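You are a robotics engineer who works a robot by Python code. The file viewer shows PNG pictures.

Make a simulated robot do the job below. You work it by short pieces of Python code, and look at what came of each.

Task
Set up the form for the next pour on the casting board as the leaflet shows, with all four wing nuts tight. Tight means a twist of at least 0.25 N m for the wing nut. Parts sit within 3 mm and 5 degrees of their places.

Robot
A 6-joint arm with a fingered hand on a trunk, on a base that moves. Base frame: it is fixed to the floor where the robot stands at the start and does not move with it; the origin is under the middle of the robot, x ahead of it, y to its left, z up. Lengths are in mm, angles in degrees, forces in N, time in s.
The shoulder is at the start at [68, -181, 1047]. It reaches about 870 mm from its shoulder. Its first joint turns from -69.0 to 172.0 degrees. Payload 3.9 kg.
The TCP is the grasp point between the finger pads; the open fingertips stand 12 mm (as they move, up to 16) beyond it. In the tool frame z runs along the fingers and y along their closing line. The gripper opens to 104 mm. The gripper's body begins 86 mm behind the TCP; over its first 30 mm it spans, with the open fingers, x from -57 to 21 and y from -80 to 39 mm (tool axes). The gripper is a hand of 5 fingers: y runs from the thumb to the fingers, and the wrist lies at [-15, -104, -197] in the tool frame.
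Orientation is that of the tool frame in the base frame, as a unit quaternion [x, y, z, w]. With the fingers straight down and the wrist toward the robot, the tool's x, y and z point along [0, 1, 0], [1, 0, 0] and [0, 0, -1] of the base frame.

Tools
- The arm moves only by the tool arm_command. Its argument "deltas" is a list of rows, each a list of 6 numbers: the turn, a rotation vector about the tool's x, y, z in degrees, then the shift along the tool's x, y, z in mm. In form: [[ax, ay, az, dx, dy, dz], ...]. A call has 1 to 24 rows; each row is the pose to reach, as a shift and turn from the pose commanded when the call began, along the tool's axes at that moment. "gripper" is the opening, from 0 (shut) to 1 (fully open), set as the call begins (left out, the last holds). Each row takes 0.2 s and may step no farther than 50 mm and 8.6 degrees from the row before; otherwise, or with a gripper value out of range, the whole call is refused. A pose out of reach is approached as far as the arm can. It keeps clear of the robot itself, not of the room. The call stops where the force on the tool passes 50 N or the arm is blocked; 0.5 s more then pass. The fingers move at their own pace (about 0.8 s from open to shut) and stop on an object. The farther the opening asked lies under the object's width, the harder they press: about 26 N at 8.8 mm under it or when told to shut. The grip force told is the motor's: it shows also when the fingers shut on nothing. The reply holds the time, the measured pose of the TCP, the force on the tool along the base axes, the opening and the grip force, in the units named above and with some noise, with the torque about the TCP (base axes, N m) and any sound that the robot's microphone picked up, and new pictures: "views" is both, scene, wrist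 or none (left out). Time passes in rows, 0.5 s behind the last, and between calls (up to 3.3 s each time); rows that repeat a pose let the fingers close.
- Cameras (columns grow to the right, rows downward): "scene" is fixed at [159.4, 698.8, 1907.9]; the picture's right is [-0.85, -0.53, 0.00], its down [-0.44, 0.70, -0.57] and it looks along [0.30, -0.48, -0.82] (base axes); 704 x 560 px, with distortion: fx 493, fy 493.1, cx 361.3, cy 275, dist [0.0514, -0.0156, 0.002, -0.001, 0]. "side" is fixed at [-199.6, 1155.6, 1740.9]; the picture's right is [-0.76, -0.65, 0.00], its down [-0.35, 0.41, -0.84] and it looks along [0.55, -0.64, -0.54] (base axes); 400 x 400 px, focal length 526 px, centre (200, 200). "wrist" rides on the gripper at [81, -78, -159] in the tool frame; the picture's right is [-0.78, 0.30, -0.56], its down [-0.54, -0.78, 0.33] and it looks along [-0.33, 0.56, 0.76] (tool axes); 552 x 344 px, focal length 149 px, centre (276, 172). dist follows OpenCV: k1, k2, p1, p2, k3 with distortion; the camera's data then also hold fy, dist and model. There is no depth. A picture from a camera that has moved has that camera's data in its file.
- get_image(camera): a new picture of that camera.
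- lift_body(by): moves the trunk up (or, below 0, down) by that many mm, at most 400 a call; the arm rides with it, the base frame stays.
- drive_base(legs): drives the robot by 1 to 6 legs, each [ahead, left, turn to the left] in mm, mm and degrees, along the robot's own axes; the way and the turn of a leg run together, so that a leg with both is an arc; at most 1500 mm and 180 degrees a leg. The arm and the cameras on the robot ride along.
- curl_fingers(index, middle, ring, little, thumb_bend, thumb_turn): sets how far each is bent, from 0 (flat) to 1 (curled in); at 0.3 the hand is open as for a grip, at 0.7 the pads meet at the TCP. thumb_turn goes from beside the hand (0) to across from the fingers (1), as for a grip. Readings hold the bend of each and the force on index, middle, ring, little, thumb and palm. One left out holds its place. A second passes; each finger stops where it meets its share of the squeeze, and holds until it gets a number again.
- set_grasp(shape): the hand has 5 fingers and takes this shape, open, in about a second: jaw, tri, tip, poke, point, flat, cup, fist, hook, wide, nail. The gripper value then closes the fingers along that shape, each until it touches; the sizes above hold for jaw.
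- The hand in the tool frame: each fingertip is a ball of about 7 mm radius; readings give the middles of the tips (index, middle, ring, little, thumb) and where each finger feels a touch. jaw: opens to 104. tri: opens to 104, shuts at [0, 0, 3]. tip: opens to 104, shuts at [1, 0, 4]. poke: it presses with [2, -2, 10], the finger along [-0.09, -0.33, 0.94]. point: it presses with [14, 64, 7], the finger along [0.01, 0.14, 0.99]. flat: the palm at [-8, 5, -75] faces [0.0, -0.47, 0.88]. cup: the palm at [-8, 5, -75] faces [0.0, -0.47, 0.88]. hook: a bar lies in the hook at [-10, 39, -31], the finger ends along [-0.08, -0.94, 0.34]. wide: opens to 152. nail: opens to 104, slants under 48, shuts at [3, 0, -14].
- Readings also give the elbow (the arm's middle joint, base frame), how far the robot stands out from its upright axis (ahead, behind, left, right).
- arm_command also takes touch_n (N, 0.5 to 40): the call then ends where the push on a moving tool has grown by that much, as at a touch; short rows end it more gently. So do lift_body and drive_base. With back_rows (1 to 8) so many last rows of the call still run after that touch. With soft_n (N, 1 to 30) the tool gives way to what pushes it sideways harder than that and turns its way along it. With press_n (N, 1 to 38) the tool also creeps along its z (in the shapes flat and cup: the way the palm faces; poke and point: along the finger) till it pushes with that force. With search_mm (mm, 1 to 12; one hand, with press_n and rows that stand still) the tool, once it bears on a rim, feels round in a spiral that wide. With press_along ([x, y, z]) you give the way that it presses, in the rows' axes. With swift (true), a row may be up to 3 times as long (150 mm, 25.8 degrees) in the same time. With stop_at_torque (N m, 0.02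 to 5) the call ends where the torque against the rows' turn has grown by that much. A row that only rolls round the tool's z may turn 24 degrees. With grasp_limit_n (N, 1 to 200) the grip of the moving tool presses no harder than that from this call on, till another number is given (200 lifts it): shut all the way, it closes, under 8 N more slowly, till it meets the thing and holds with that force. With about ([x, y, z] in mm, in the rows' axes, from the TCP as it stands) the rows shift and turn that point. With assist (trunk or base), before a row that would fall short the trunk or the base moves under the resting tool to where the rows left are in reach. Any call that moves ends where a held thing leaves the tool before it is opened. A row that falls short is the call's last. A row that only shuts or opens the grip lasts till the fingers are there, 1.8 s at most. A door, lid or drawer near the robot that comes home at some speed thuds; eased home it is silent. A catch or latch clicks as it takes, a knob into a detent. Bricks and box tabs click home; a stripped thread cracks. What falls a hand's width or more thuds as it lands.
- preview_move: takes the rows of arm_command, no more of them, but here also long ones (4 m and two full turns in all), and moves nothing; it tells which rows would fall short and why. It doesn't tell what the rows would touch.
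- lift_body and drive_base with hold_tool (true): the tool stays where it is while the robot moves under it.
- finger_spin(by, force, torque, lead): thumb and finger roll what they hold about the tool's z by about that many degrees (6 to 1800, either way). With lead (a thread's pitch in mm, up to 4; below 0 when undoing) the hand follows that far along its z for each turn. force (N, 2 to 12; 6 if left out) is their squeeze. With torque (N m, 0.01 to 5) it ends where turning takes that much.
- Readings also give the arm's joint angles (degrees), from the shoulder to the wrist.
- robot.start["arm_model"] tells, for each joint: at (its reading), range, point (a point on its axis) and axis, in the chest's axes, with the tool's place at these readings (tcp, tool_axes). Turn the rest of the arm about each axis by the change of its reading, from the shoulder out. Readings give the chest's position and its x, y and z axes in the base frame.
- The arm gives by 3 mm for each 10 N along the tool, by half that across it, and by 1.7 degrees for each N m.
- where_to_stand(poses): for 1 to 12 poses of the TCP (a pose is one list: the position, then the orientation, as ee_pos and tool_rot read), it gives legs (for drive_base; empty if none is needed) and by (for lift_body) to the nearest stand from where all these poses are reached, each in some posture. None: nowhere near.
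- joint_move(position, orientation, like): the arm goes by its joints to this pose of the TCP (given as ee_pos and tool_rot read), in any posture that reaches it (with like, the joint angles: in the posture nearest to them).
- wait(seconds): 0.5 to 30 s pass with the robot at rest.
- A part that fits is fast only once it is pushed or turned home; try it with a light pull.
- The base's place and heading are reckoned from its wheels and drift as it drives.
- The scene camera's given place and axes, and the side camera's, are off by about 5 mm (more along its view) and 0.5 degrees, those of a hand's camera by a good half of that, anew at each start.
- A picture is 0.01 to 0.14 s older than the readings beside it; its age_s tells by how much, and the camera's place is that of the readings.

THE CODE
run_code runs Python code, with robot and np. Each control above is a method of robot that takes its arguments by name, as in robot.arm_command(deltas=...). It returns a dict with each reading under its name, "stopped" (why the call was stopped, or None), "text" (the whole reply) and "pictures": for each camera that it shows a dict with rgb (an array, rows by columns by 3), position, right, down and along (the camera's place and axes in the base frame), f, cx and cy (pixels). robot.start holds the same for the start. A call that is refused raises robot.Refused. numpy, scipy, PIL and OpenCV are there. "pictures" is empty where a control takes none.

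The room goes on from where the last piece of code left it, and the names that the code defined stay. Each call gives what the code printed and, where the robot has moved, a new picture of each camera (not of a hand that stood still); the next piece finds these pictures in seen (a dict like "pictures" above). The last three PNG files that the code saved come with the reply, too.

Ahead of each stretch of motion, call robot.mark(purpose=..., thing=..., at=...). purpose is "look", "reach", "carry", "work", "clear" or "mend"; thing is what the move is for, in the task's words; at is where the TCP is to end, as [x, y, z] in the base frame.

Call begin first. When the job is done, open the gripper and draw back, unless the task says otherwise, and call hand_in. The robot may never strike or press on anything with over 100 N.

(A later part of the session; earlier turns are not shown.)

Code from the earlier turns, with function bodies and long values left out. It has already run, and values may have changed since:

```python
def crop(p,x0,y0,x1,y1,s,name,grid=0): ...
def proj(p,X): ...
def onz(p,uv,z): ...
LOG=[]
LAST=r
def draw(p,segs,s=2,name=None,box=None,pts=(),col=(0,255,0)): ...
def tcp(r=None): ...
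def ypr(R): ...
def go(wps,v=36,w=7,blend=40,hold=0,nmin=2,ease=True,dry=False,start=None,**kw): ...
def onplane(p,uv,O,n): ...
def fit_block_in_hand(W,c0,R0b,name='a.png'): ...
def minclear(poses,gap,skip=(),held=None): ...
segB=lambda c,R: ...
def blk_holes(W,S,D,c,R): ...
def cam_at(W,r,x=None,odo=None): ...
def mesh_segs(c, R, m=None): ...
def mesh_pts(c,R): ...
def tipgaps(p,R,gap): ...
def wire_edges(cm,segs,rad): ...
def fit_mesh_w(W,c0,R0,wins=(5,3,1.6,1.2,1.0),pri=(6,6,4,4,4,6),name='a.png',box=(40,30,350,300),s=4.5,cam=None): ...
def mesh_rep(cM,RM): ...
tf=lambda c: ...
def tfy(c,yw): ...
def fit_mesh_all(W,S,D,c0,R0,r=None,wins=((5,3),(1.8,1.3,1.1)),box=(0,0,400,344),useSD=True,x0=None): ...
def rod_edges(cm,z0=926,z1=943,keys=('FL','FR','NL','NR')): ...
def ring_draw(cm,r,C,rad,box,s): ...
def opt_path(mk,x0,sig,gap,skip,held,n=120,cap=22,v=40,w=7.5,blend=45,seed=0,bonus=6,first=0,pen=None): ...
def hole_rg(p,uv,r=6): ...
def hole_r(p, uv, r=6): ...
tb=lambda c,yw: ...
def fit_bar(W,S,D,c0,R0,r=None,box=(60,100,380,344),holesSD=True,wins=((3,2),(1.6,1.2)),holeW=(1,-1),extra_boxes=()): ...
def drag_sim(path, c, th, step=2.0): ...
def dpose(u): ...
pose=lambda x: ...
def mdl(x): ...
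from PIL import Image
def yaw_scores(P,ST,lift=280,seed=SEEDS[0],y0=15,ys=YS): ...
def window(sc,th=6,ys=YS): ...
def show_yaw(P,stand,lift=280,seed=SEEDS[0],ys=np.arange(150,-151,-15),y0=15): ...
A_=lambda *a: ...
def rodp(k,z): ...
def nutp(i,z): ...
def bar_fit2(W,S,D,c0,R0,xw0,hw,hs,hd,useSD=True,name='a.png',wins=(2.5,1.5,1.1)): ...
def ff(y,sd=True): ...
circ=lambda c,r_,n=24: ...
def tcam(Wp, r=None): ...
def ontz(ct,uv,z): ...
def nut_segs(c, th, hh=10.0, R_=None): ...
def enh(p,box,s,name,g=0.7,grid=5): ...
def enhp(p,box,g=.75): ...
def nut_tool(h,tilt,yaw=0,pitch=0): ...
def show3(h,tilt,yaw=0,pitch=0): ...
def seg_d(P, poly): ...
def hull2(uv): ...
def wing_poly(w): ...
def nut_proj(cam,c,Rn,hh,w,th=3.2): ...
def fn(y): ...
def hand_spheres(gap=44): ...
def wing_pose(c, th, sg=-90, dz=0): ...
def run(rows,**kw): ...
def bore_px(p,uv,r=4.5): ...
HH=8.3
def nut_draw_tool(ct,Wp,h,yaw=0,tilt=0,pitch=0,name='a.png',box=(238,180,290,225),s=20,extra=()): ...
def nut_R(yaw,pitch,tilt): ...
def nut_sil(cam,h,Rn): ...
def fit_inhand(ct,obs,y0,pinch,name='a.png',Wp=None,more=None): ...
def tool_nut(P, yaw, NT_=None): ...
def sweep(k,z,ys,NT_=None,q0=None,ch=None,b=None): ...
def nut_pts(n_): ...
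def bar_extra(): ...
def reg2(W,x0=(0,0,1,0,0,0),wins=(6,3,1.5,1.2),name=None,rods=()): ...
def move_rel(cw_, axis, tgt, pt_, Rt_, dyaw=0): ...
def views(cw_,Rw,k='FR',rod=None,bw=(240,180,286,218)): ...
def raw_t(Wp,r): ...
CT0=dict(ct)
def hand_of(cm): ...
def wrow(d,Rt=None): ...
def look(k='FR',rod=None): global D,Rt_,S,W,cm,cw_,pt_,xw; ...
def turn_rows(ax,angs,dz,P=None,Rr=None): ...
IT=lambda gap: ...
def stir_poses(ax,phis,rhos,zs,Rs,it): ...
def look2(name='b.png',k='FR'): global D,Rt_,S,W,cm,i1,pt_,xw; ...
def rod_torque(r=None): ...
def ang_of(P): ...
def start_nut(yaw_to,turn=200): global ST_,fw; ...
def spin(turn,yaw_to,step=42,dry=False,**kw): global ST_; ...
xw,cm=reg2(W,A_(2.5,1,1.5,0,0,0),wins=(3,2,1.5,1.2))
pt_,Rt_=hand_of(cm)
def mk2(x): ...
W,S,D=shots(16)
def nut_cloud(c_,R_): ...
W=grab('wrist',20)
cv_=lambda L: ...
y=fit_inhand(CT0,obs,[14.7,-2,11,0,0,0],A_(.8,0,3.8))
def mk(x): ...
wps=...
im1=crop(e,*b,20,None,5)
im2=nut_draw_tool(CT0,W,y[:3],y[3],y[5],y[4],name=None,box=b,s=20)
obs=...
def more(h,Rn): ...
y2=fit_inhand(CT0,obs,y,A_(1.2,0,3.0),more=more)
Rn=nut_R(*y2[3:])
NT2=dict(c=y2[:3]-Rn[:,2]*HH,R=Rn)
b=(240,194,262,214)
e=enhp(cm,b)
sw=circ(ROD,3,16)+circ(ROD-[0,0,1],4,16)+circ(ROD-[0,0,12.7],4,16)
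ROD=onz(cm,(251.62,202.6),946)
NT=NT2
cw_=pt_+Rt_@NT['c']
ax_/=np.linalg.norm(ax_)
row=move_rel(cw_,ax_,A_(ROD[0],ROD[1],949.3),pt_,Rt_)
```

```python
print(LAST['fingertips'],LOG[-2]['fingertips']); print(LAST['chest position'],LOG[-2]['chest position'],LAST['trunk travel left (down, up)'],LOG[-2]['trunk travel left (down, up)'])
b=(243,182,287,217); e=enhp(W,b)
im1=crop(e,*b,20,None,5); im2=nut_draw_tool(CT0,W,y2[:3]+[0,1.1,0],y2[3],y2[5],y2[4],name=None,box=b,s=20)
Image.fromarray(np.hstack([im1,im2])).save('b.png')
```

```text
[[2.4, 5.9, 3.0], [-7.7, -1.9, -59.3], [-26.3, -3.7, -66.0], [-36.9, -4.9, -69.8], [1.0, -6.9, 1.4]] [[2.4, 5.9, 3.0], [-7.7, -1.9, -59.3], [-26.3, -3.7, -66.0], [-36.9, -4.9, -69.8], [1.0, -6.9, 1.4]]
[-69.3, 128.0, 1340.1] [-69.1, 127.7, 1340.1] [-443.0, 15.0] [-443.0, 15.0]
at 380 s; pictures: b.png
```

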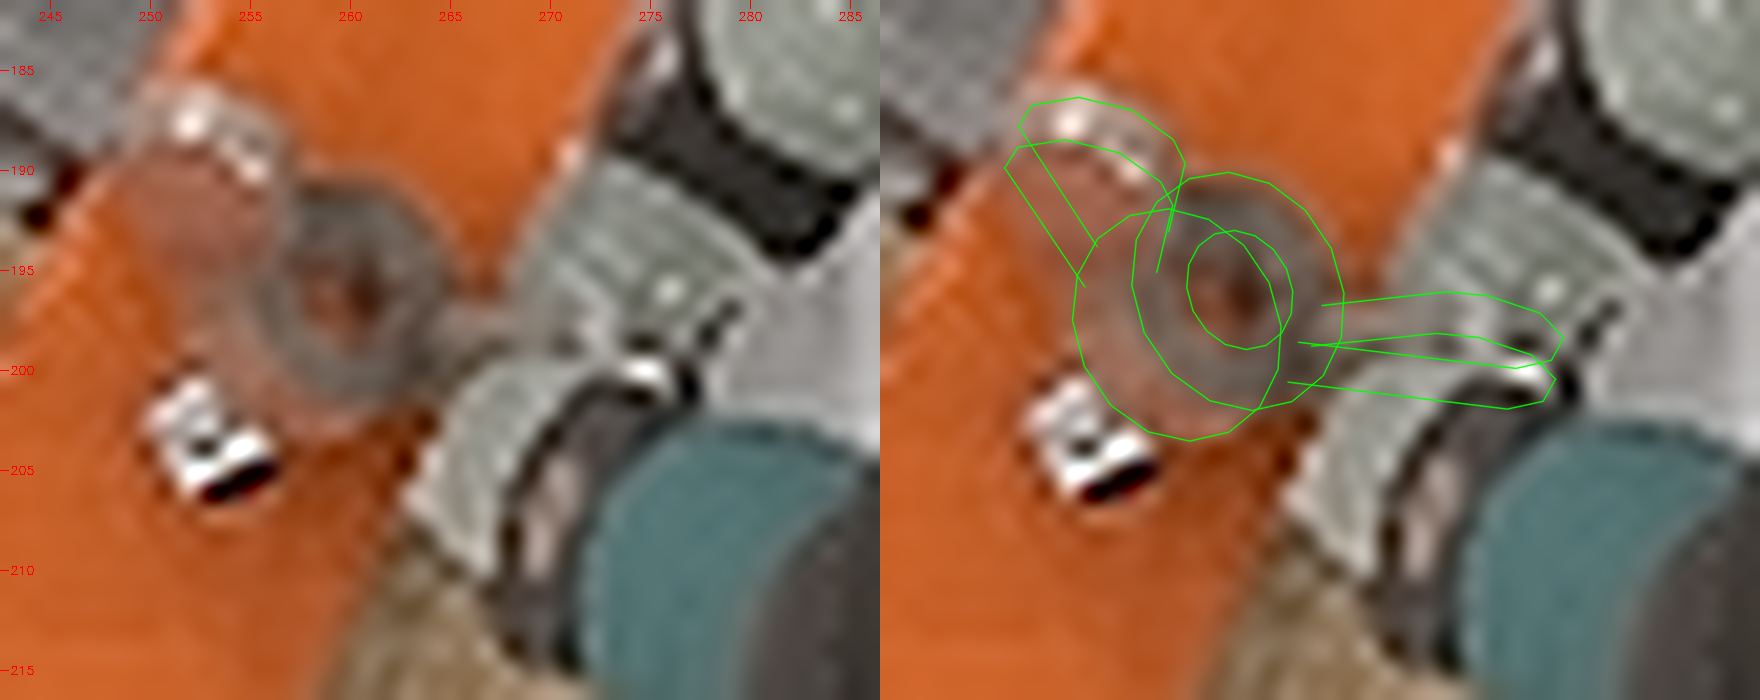

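```python
y2[:3]+=[.1,.8,0]; Rn=nut_R(*y2[3:]); NT=dict(c=y2[:3]-Rn[:,2]*HH,R=Rn)
ROD=A_(471.8,14.2,946); cw_=pt_+Rt_@NT['c']; d_=A_(ROD[0],ROD[1],947.8)-cw_; print(d_)
run([wrow(d_*.7+[0,0,.3]),wrow(d_)])
look('NR',ROD)
b=(243,182,287,217); e=enhp(W,b)
im1=crop(e,*b,20,None,5); im2=draw(enhp(cm,b),nut_segs(cw_,0,HH,Rt_@NT['R'])+circ(ROD,3,16)+circ(ROD-[0,0,12.7],4,16),20,None,box=b)
Image.fromarray(np.hstack([im1,im2])).save('b.png')
```

```text
[-2.56 -1.14  0.86]
stop: None | t 380.3 | tcp [469.8   1.1 965.9] ypr [ 6.63  0.92 -5.25] | F [0.2, -0.3, -0.2] M [0.01, 0.01, -0.01] | gap 3.2 grip 7.1 [6.0, 0.0, 0.0, 0.1, 5.9, 0.1] | q [-19.7, 39.2, 0.0, 129.1, 7.7, -70.8, 47.3] | base [-27.  153.8  27.6]
    touch : [[2.1, 1.9, 2.9], None, None, None, [2.3, -1.6, 3.2]]
    joints allow a turn about the tool's z of : [80.0, -20.0]
reg [ 2.84 -0.18  0.76  0.34  0.01  0.21]
hand [473.5   0.4 968.3] nut bottom (if rigid) [471.8  15.  948.3] axis [-0.01 -0.02  1.  ]
at 380 s; pictures: scene, wrist, side, a.png, b.png
```

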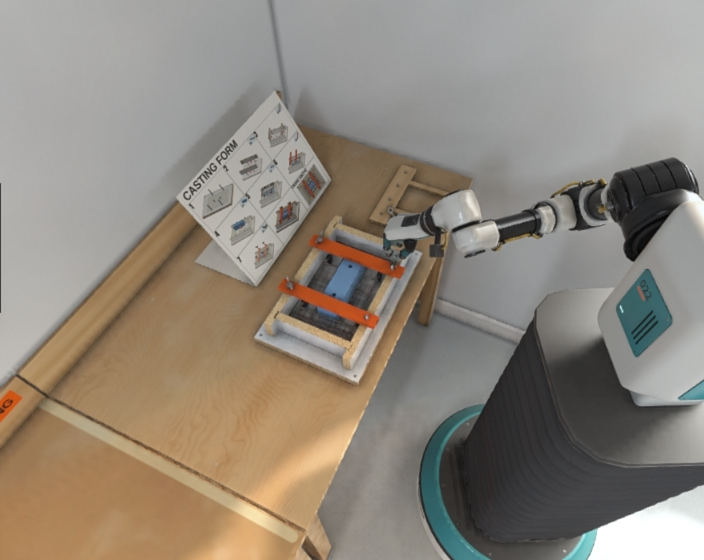

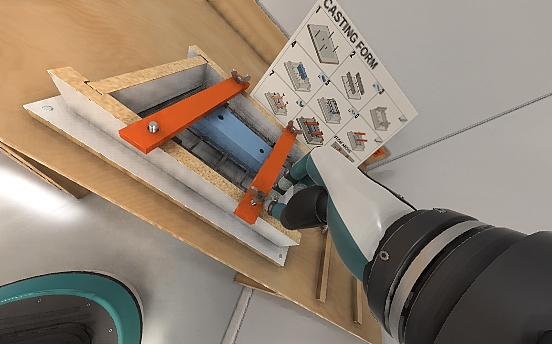

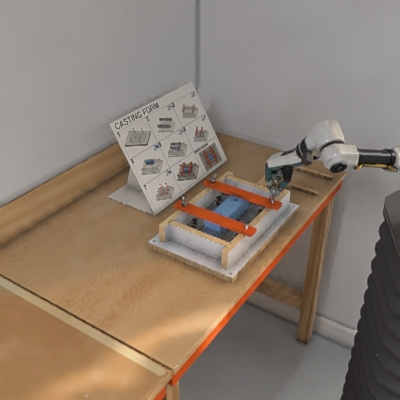

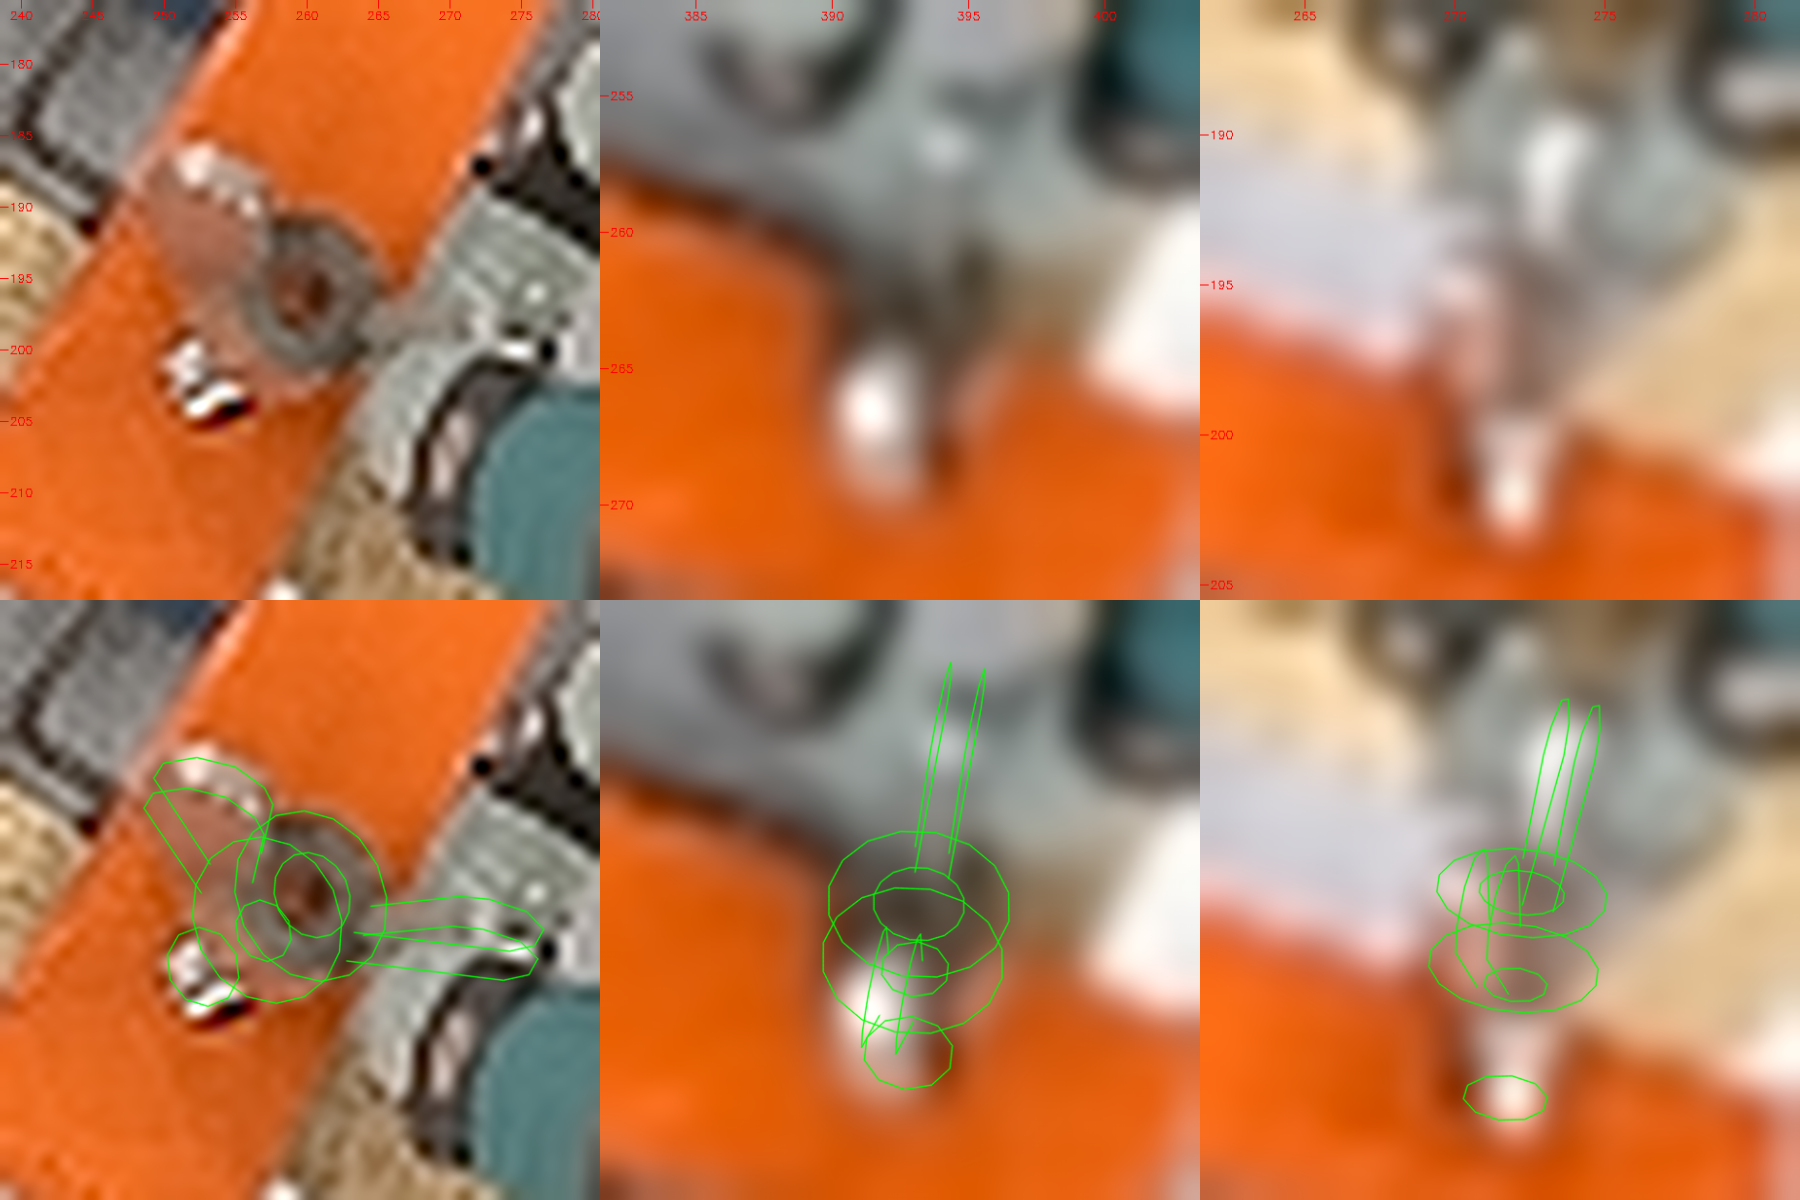

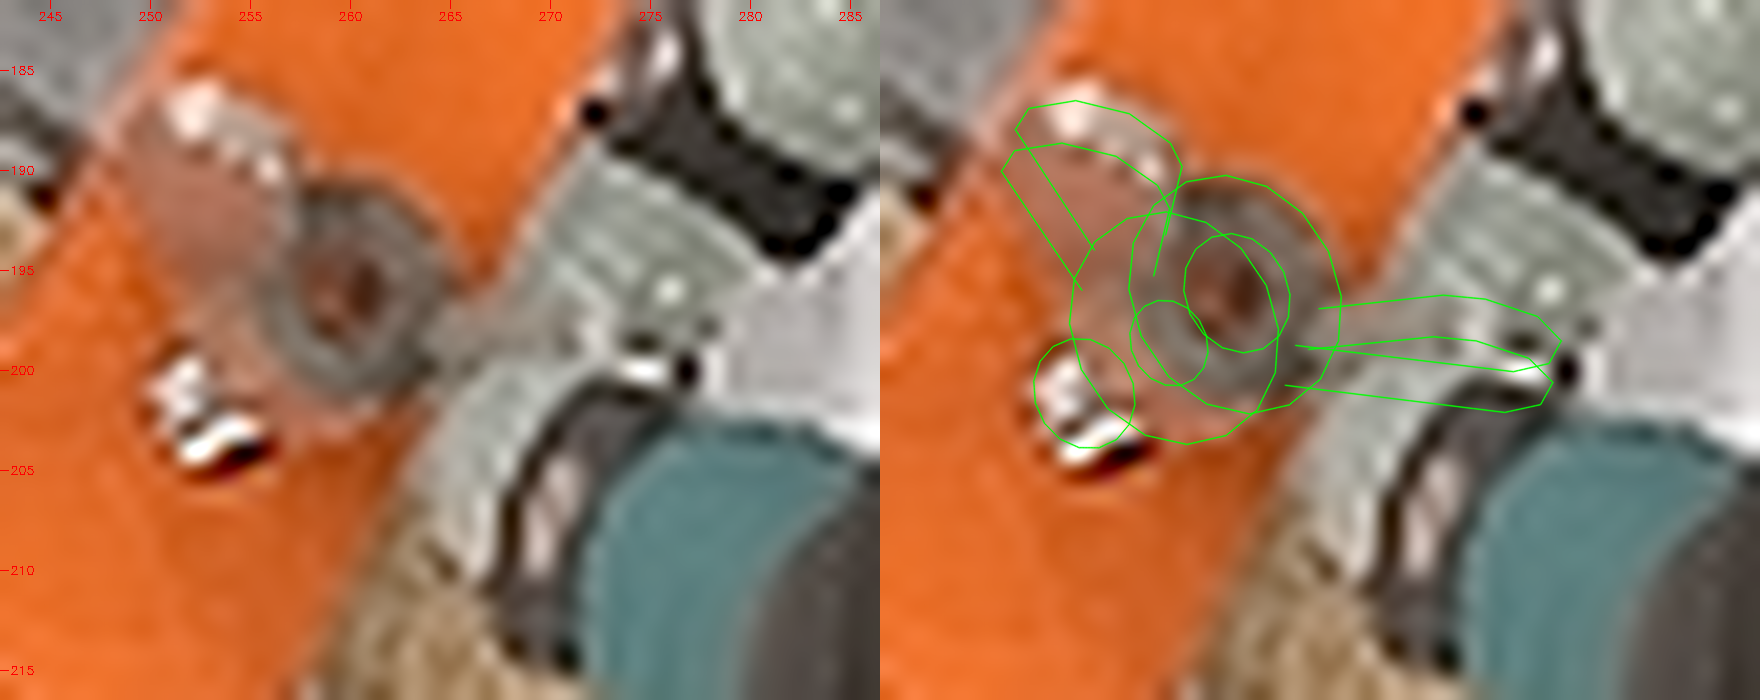

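```python
d_=A_(-.2,-.9,0)
rows=[wrow(d_+[0,0,-z]) for z in (.7,2,3.5,5,6.5,8,9.5,11,12.5)]
r=run(rows,touch_n=2,ok=True,extra=('fingertips','touch'))
look('NR',ROD)
b=(243,182,287,217); e=enhp(W,b)
im1=crop(e,*b,20,None,5); im2=draw(enhp(cm,b),nut_segs(cw_,0,HH,Rt_@NT['R'])+circ(ROD,3,16)+circ(ROD-[0,0,12.7],4,16),20,None,box=b)
Image.fromarray(np.hstack([im1,im2])).save('b.png')
```

```text
stop: stopped in row 7: the force on the tool changed by as much as was asked; the commanded pose now lies on the row's line, as far along as the tool got | t 382.1 | tcp [470.    0.6 962.1] ypr [ 6.47  0.93 -5.25] | F [0.9, -1.4, 1.9] M [0.0, 0.0, 0.03] | gap 3.0 grip 7.5 [6.2, 0.1, 0.0, 0.1, 6.0, 0.1] | q [-20.1, 38.7, 0.0, 128.4, 7.3, -69.8, 47.1] | base [-27.  153.8  27.6]
    fingertips : [[2.0, 5.7, 3.7], [-7.7, -1.9, -59.3], [-26.3, -3.7, -66.0], [-36.9, -4.9, -69.8], [1.0, -6.9, 1.4]]
    touch : [[2.3, 2.5, 3.3], None, None, None, [1.1, -2.3, 3.4]]
    joints allow a turn about the tool's z of : [80.0, -20.0]
    stopped in row 7 : the force on the tool changed by as much as was asked; the commanded pose now lies on the row's line, as far along as the tool got
reg [ 3.43 -0.46  1.02  0.24  0.09  0.15]
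hand [473.1  -0.5 962.9] nut bottom (if rigid) [471.4  14.1 942.9] axis [-0.01 -0.02  1.  ]
at 382 s; pictures: scene, wrist, side, a.png, b.png
```

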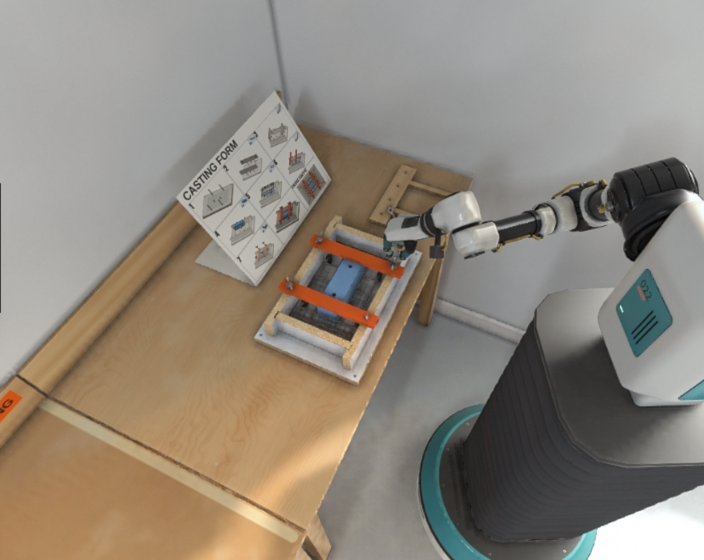

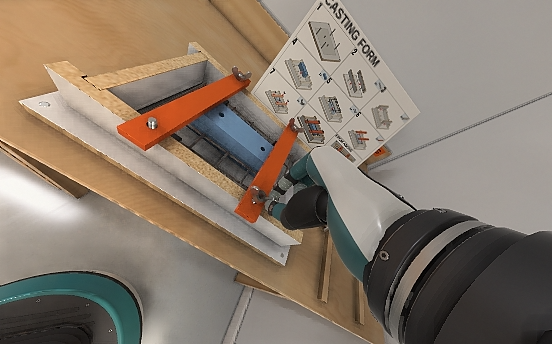

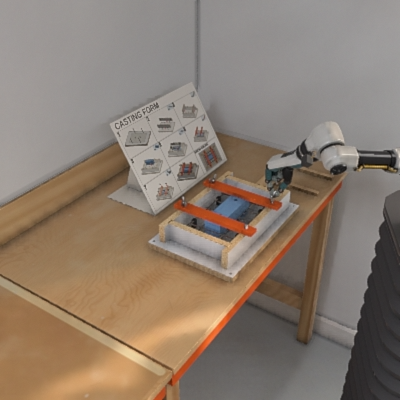

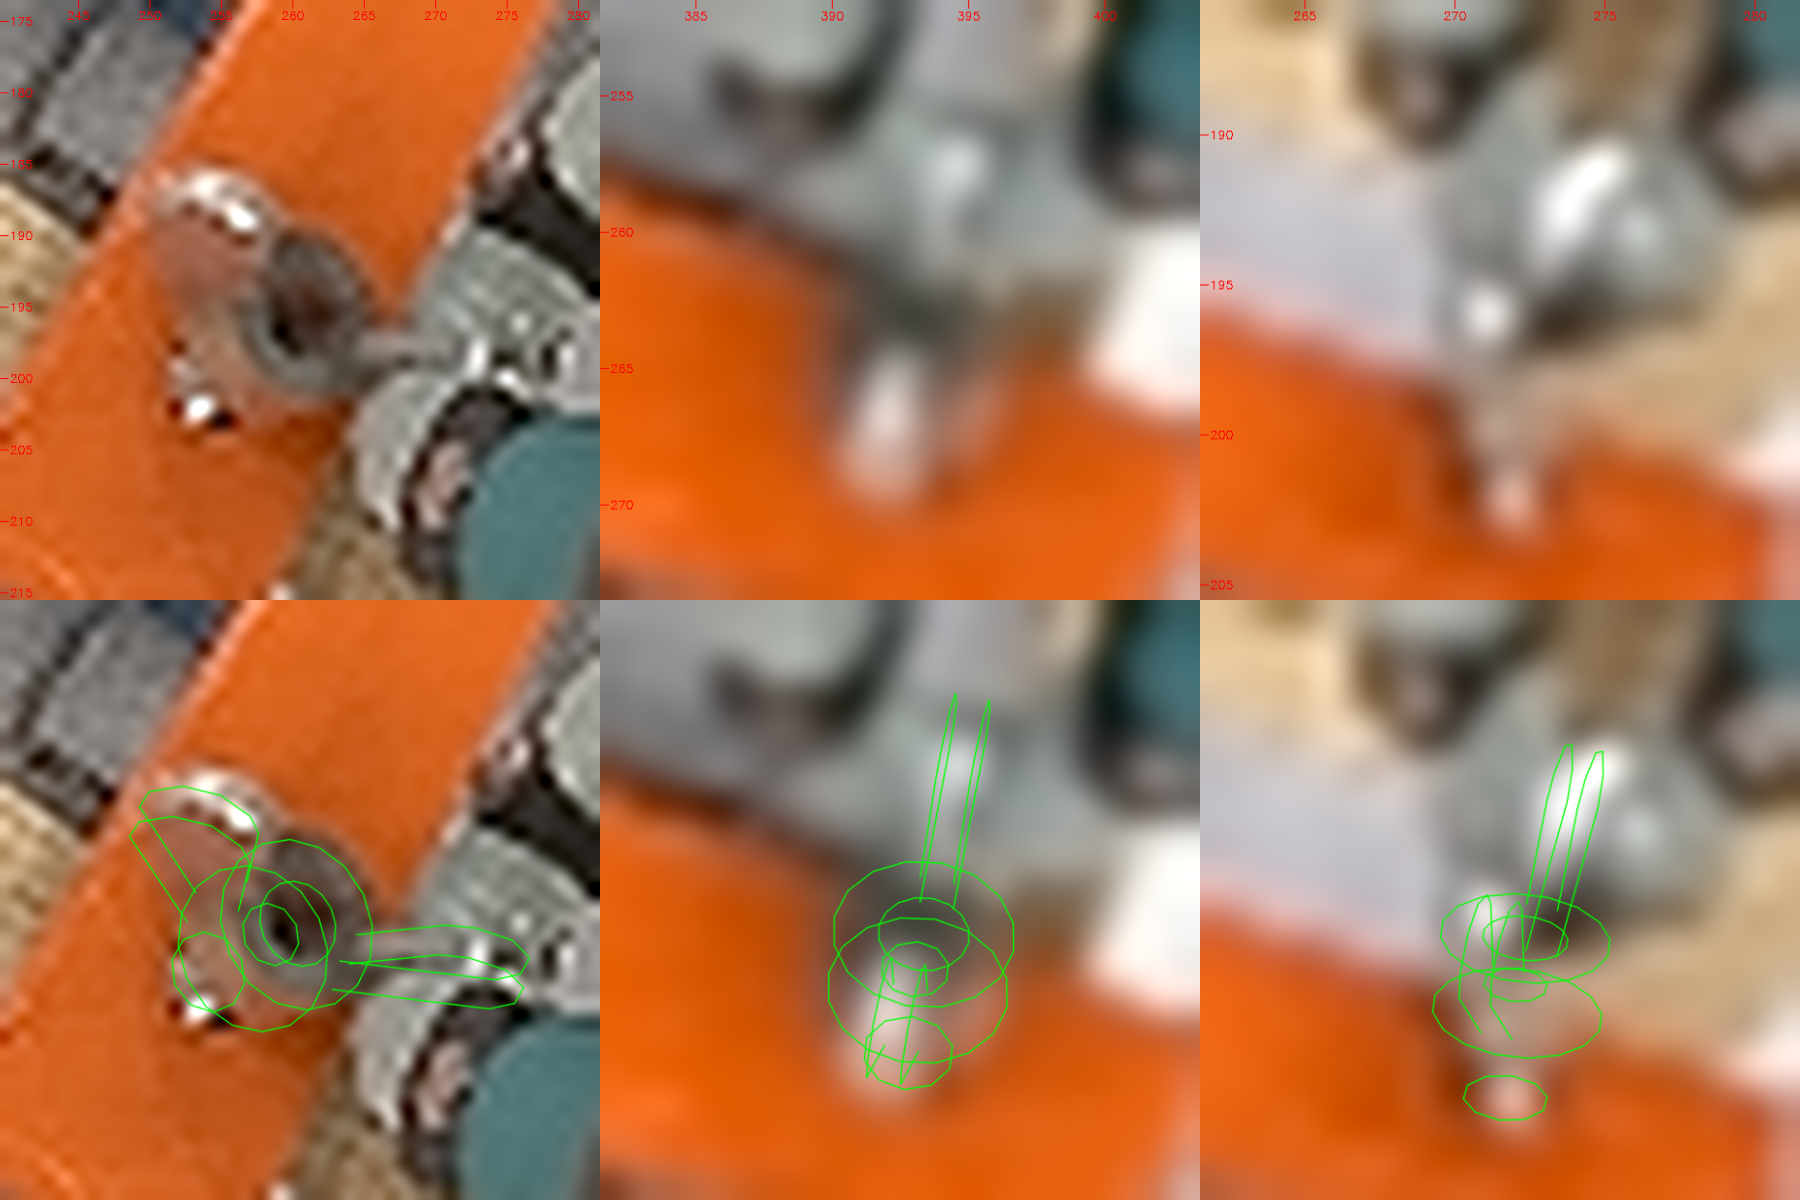

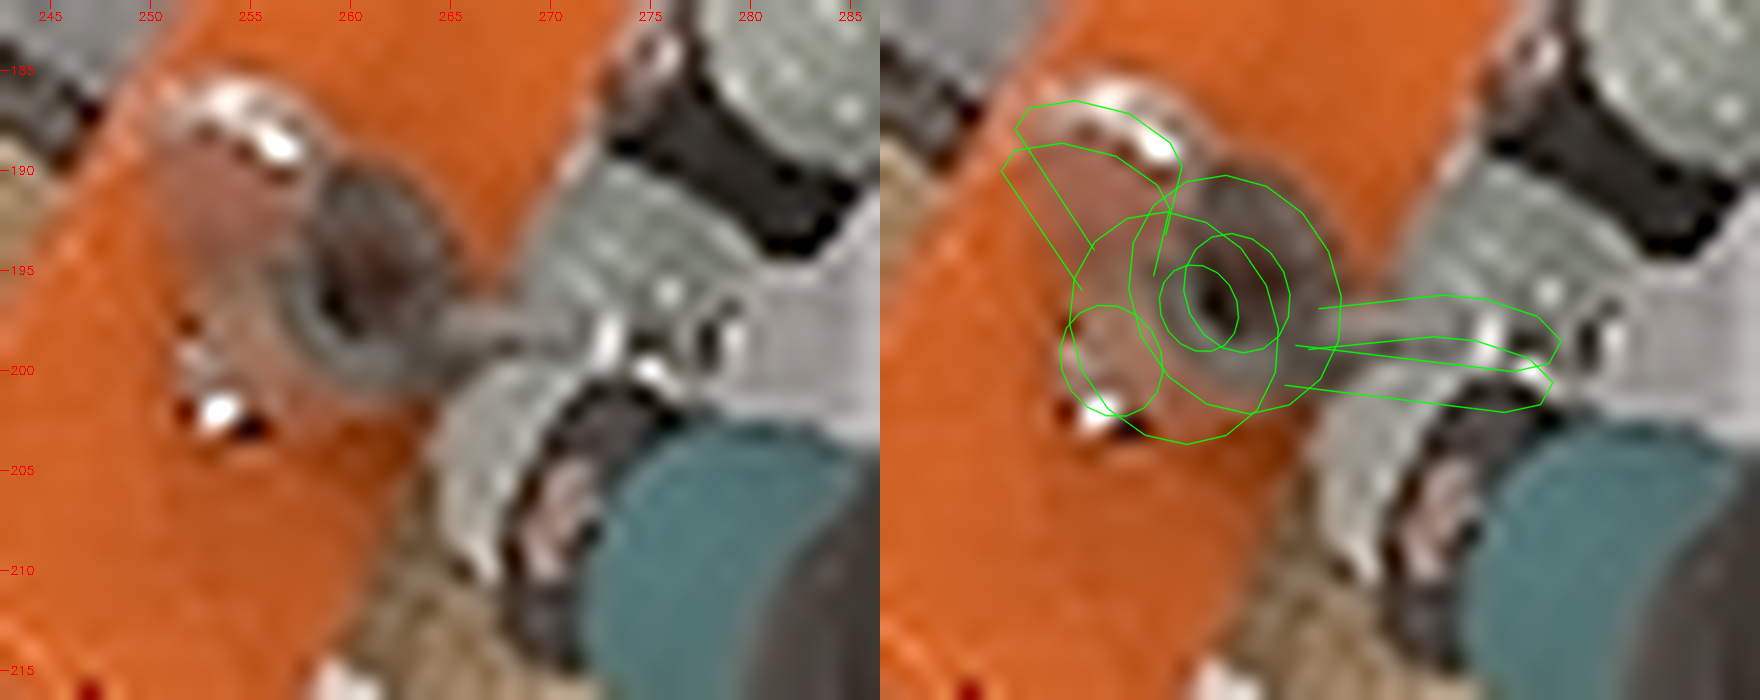

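```python
obs=dict(top=cv_([(345,165),(400,180),(440,225),(458,275),(400,395),(355,395),(305,360),(275,300)]),
 A=cv_([(150,125),(185,90),(235,78),(285,108),(318,160),(148,175),(165,230),(192,280)]),
 hub=cv_([(192,310),(205,360),(255,410),(300,428),(345,420)]),
 B=cv_([(480,312),(560,310),(640,335),(680,375)]))
y3=fit_inhand(CT0,obs,y2,A_(1.6,0,3.2))
Rn=nut_R(*y3[3:]); NT3=dict(c=y3[:3]-Rn[:,2]*HH,R=Rn)
print('bottom',pt_+Rt_@NT3['c'],'axis',Rt_@Rn[:,2])
import shutil; shutil.copy('a.png','c.png')
views(pt_+Rt_@NT3['c'],Rt_@Rn,'NR',rod=ROD)
for r_ in LOG:
    if r_['t'] in (278.0,334.8): print(r_['t'],r_['wrist_force'],r_['moment'],r_['stopped'],tcp(r_)[0],ypr(tcp(r_)[1]))
```

```text
hub top [14.8 -1.2 10.4] yaw,pitch,tilt [-2.3  4.   2.7] sd [0.5 0.5 1.2 1.1 1.7 1.3] res [ 0.1  0.1  0.2  0.3  0.9  1.3  1.9  2.   0.   0.6  0.9  0.1  0.4  0.7  2.   1.9  0.3  0.3  0.9  0.3  0.2  1.   0.9  1.4  0.3 -0.3 -0.1  1.2  0.3] pinch [-12.7  -0.2  16.5]
bottom [471.37  15.24 944.46] axis [-0.03 -0.09  1.  ]
278.0 [-0.3, -0.8, 0.4] [-0.01, -0.03, -0.03] stopped in row 7: the force on the tool changed by as much as was asked; the commanded pose now lies on the row's line, as far along as the tool got [682.64   7.56 961.5 ] [55.79  6.64 -7.38]
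334.8 [0.7, 0.1, 1.1] [-0.02, 0.0, -0.01] stopped in row 8: the force on the tool changed by as much as was asked; the commanded pose now lies on the row's line, as far along as the tool got [665.66 148.57 958.4 ] [-22.82   2.31  -0.74]
at 382 s; pictures: c.png, a.png
```

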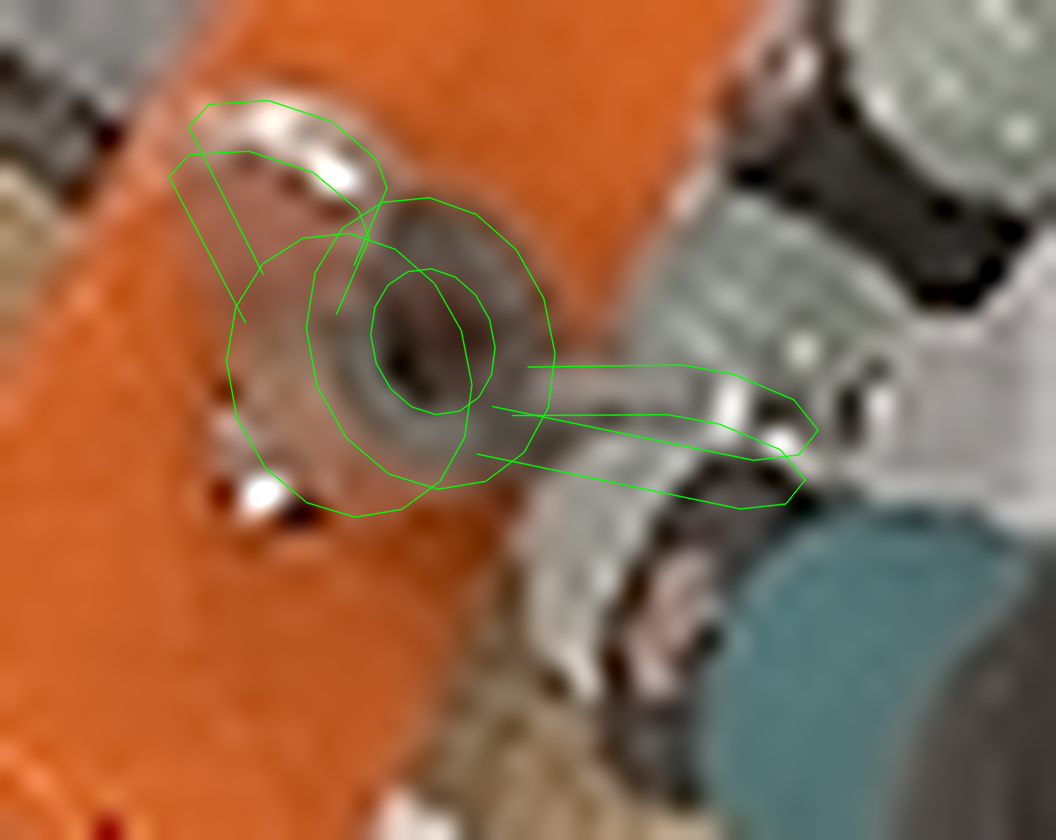

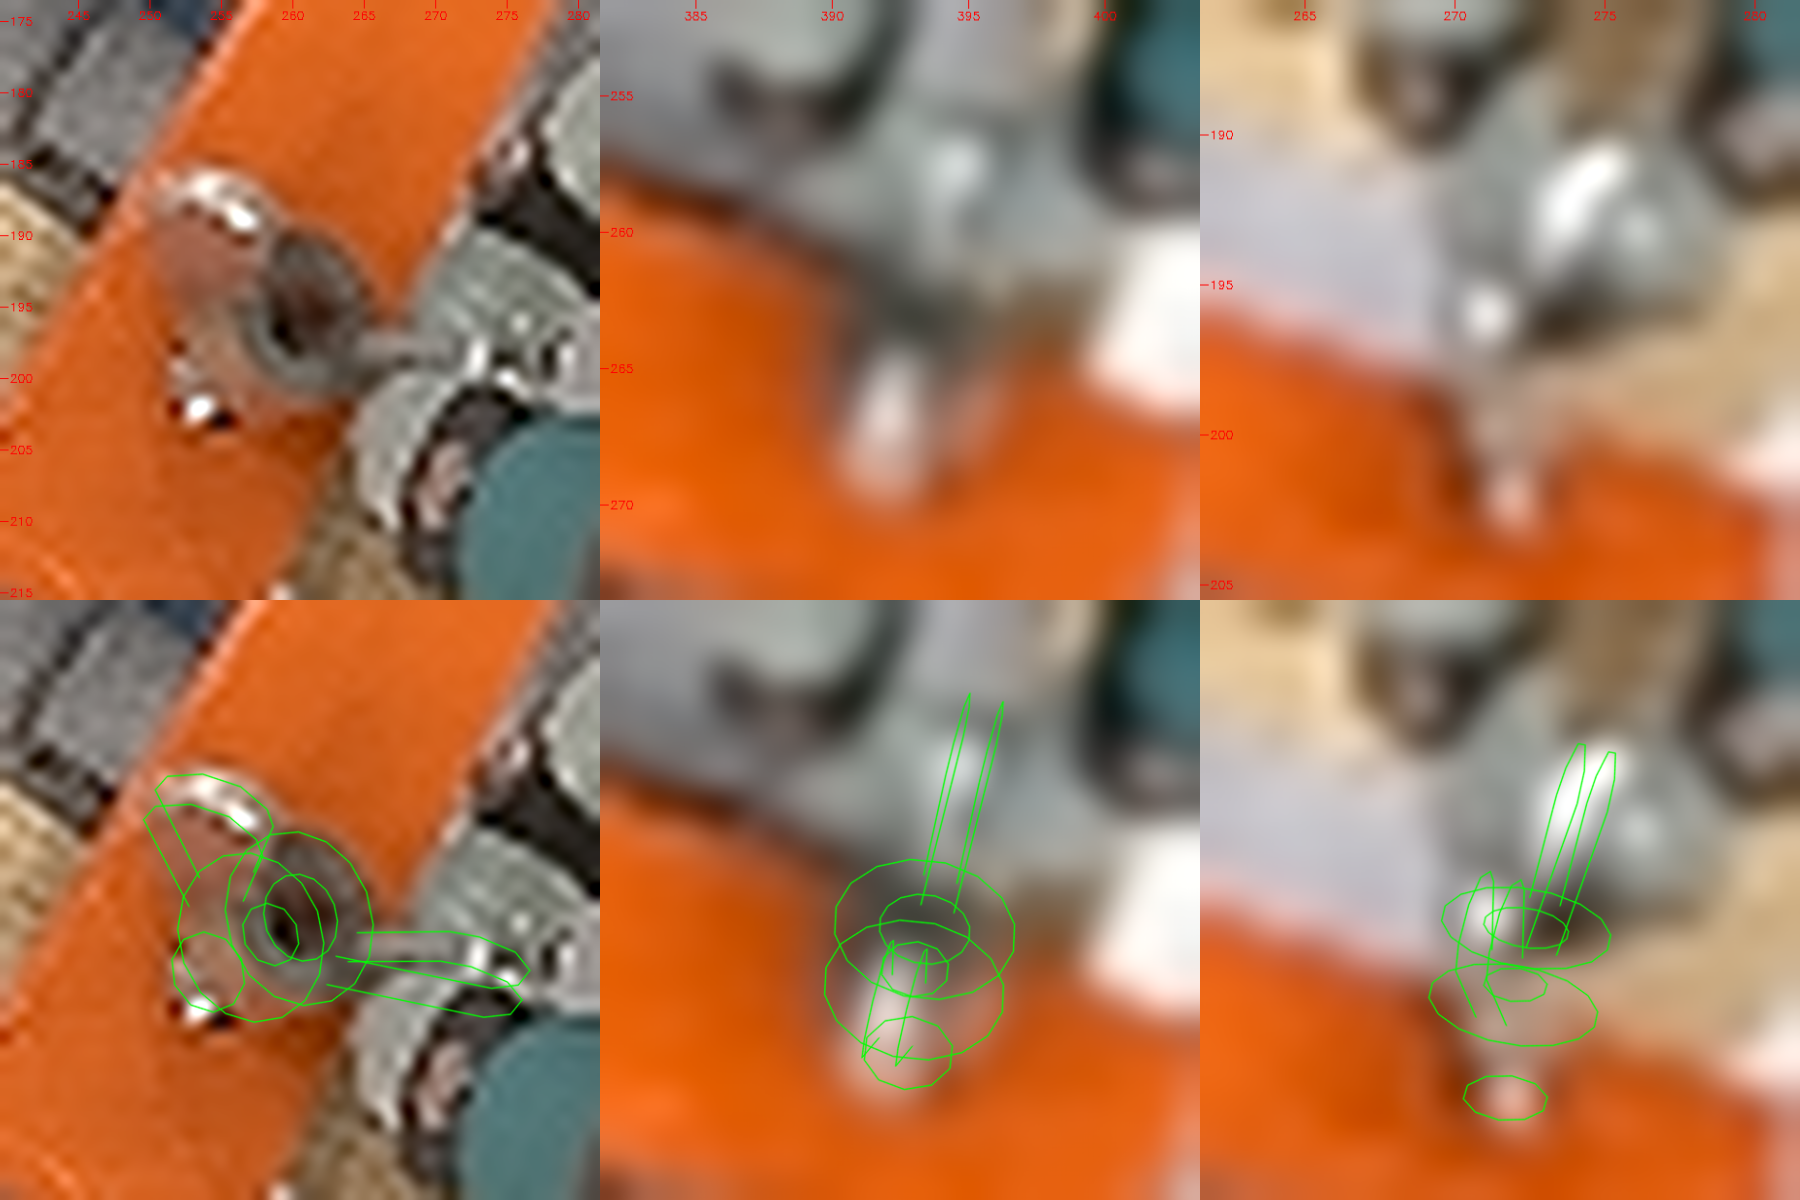

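```python
NT=NT3; cw_=pt_+Rt_@NT['c']; ax_=Rt_@NT['R'][:,2]
row=move_rel(cw_,ax_,A_(471.8,14.3,945.0),pt_,Rt_); print(row.round(2))
r=run([(row*u).round(3).tolist() for u in (.4,.8,1,1,1)],extra=('fingertips','touch','mean force'))
look('NR',ROD)
b=(243,182,287,217); e=enhp(W,b)
im1=crop(e,*b,20,None,5); im2=draw(enhp(cm,b),nut_segs(cw_,0,HH,Rt_@NT['R'])+circ(ROD,3,16)+circ(ROD-[0,0,12.7],4,16),20,None,box=b)
Image.fromarray(np.hstack([im1,im2])).save('b.png')
```

```text
[ 2.42 -5.1  -0.42  0.77  1.29 -1.73]
stop: None | t 383.1 | tcp [470.6   1.7 961.9] ypr [ 6.66 -4.07 -2.62] | F [0.2, -0.2, 0.0] M [0.04, -0.02, 0.02] | gap 3.0 grip 6.8 [6.1, 0.0, 0.0, 0.0, 6.2, 0.0] | q [-13.7, 31.2, 0.0, 127.5, 4.5, -79.4, 36.7] | base [-27.  153.8  27.6]
    mean force : [0.05, -0.4, 1.03]
    fingertips : [[2.0, 5.7, 3.7], [-7.7, -1.9, -59.3], [-26.3, -3.7, -66.0], [-36.9, -4.9, -69.8], [1.0, -6.9, 1.4]]
    touch : [[2.2, 2.3, 2.4], None, None, None, [1.5, -1.5, 2.8]]
    joints allow a turn about the tool's z of : [80.0, -120.0]
reg [ 2.55 -1.27  1.98  0.18  0.11  0.15]
hand [473.9   0.9 964.5] nut bottom (if rigid) [471.4  14.8 944.8] axis [ 0.01 -0.    1.  ]
at 383 s; pictures: scene, wrist, side, a.png, b.png
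```

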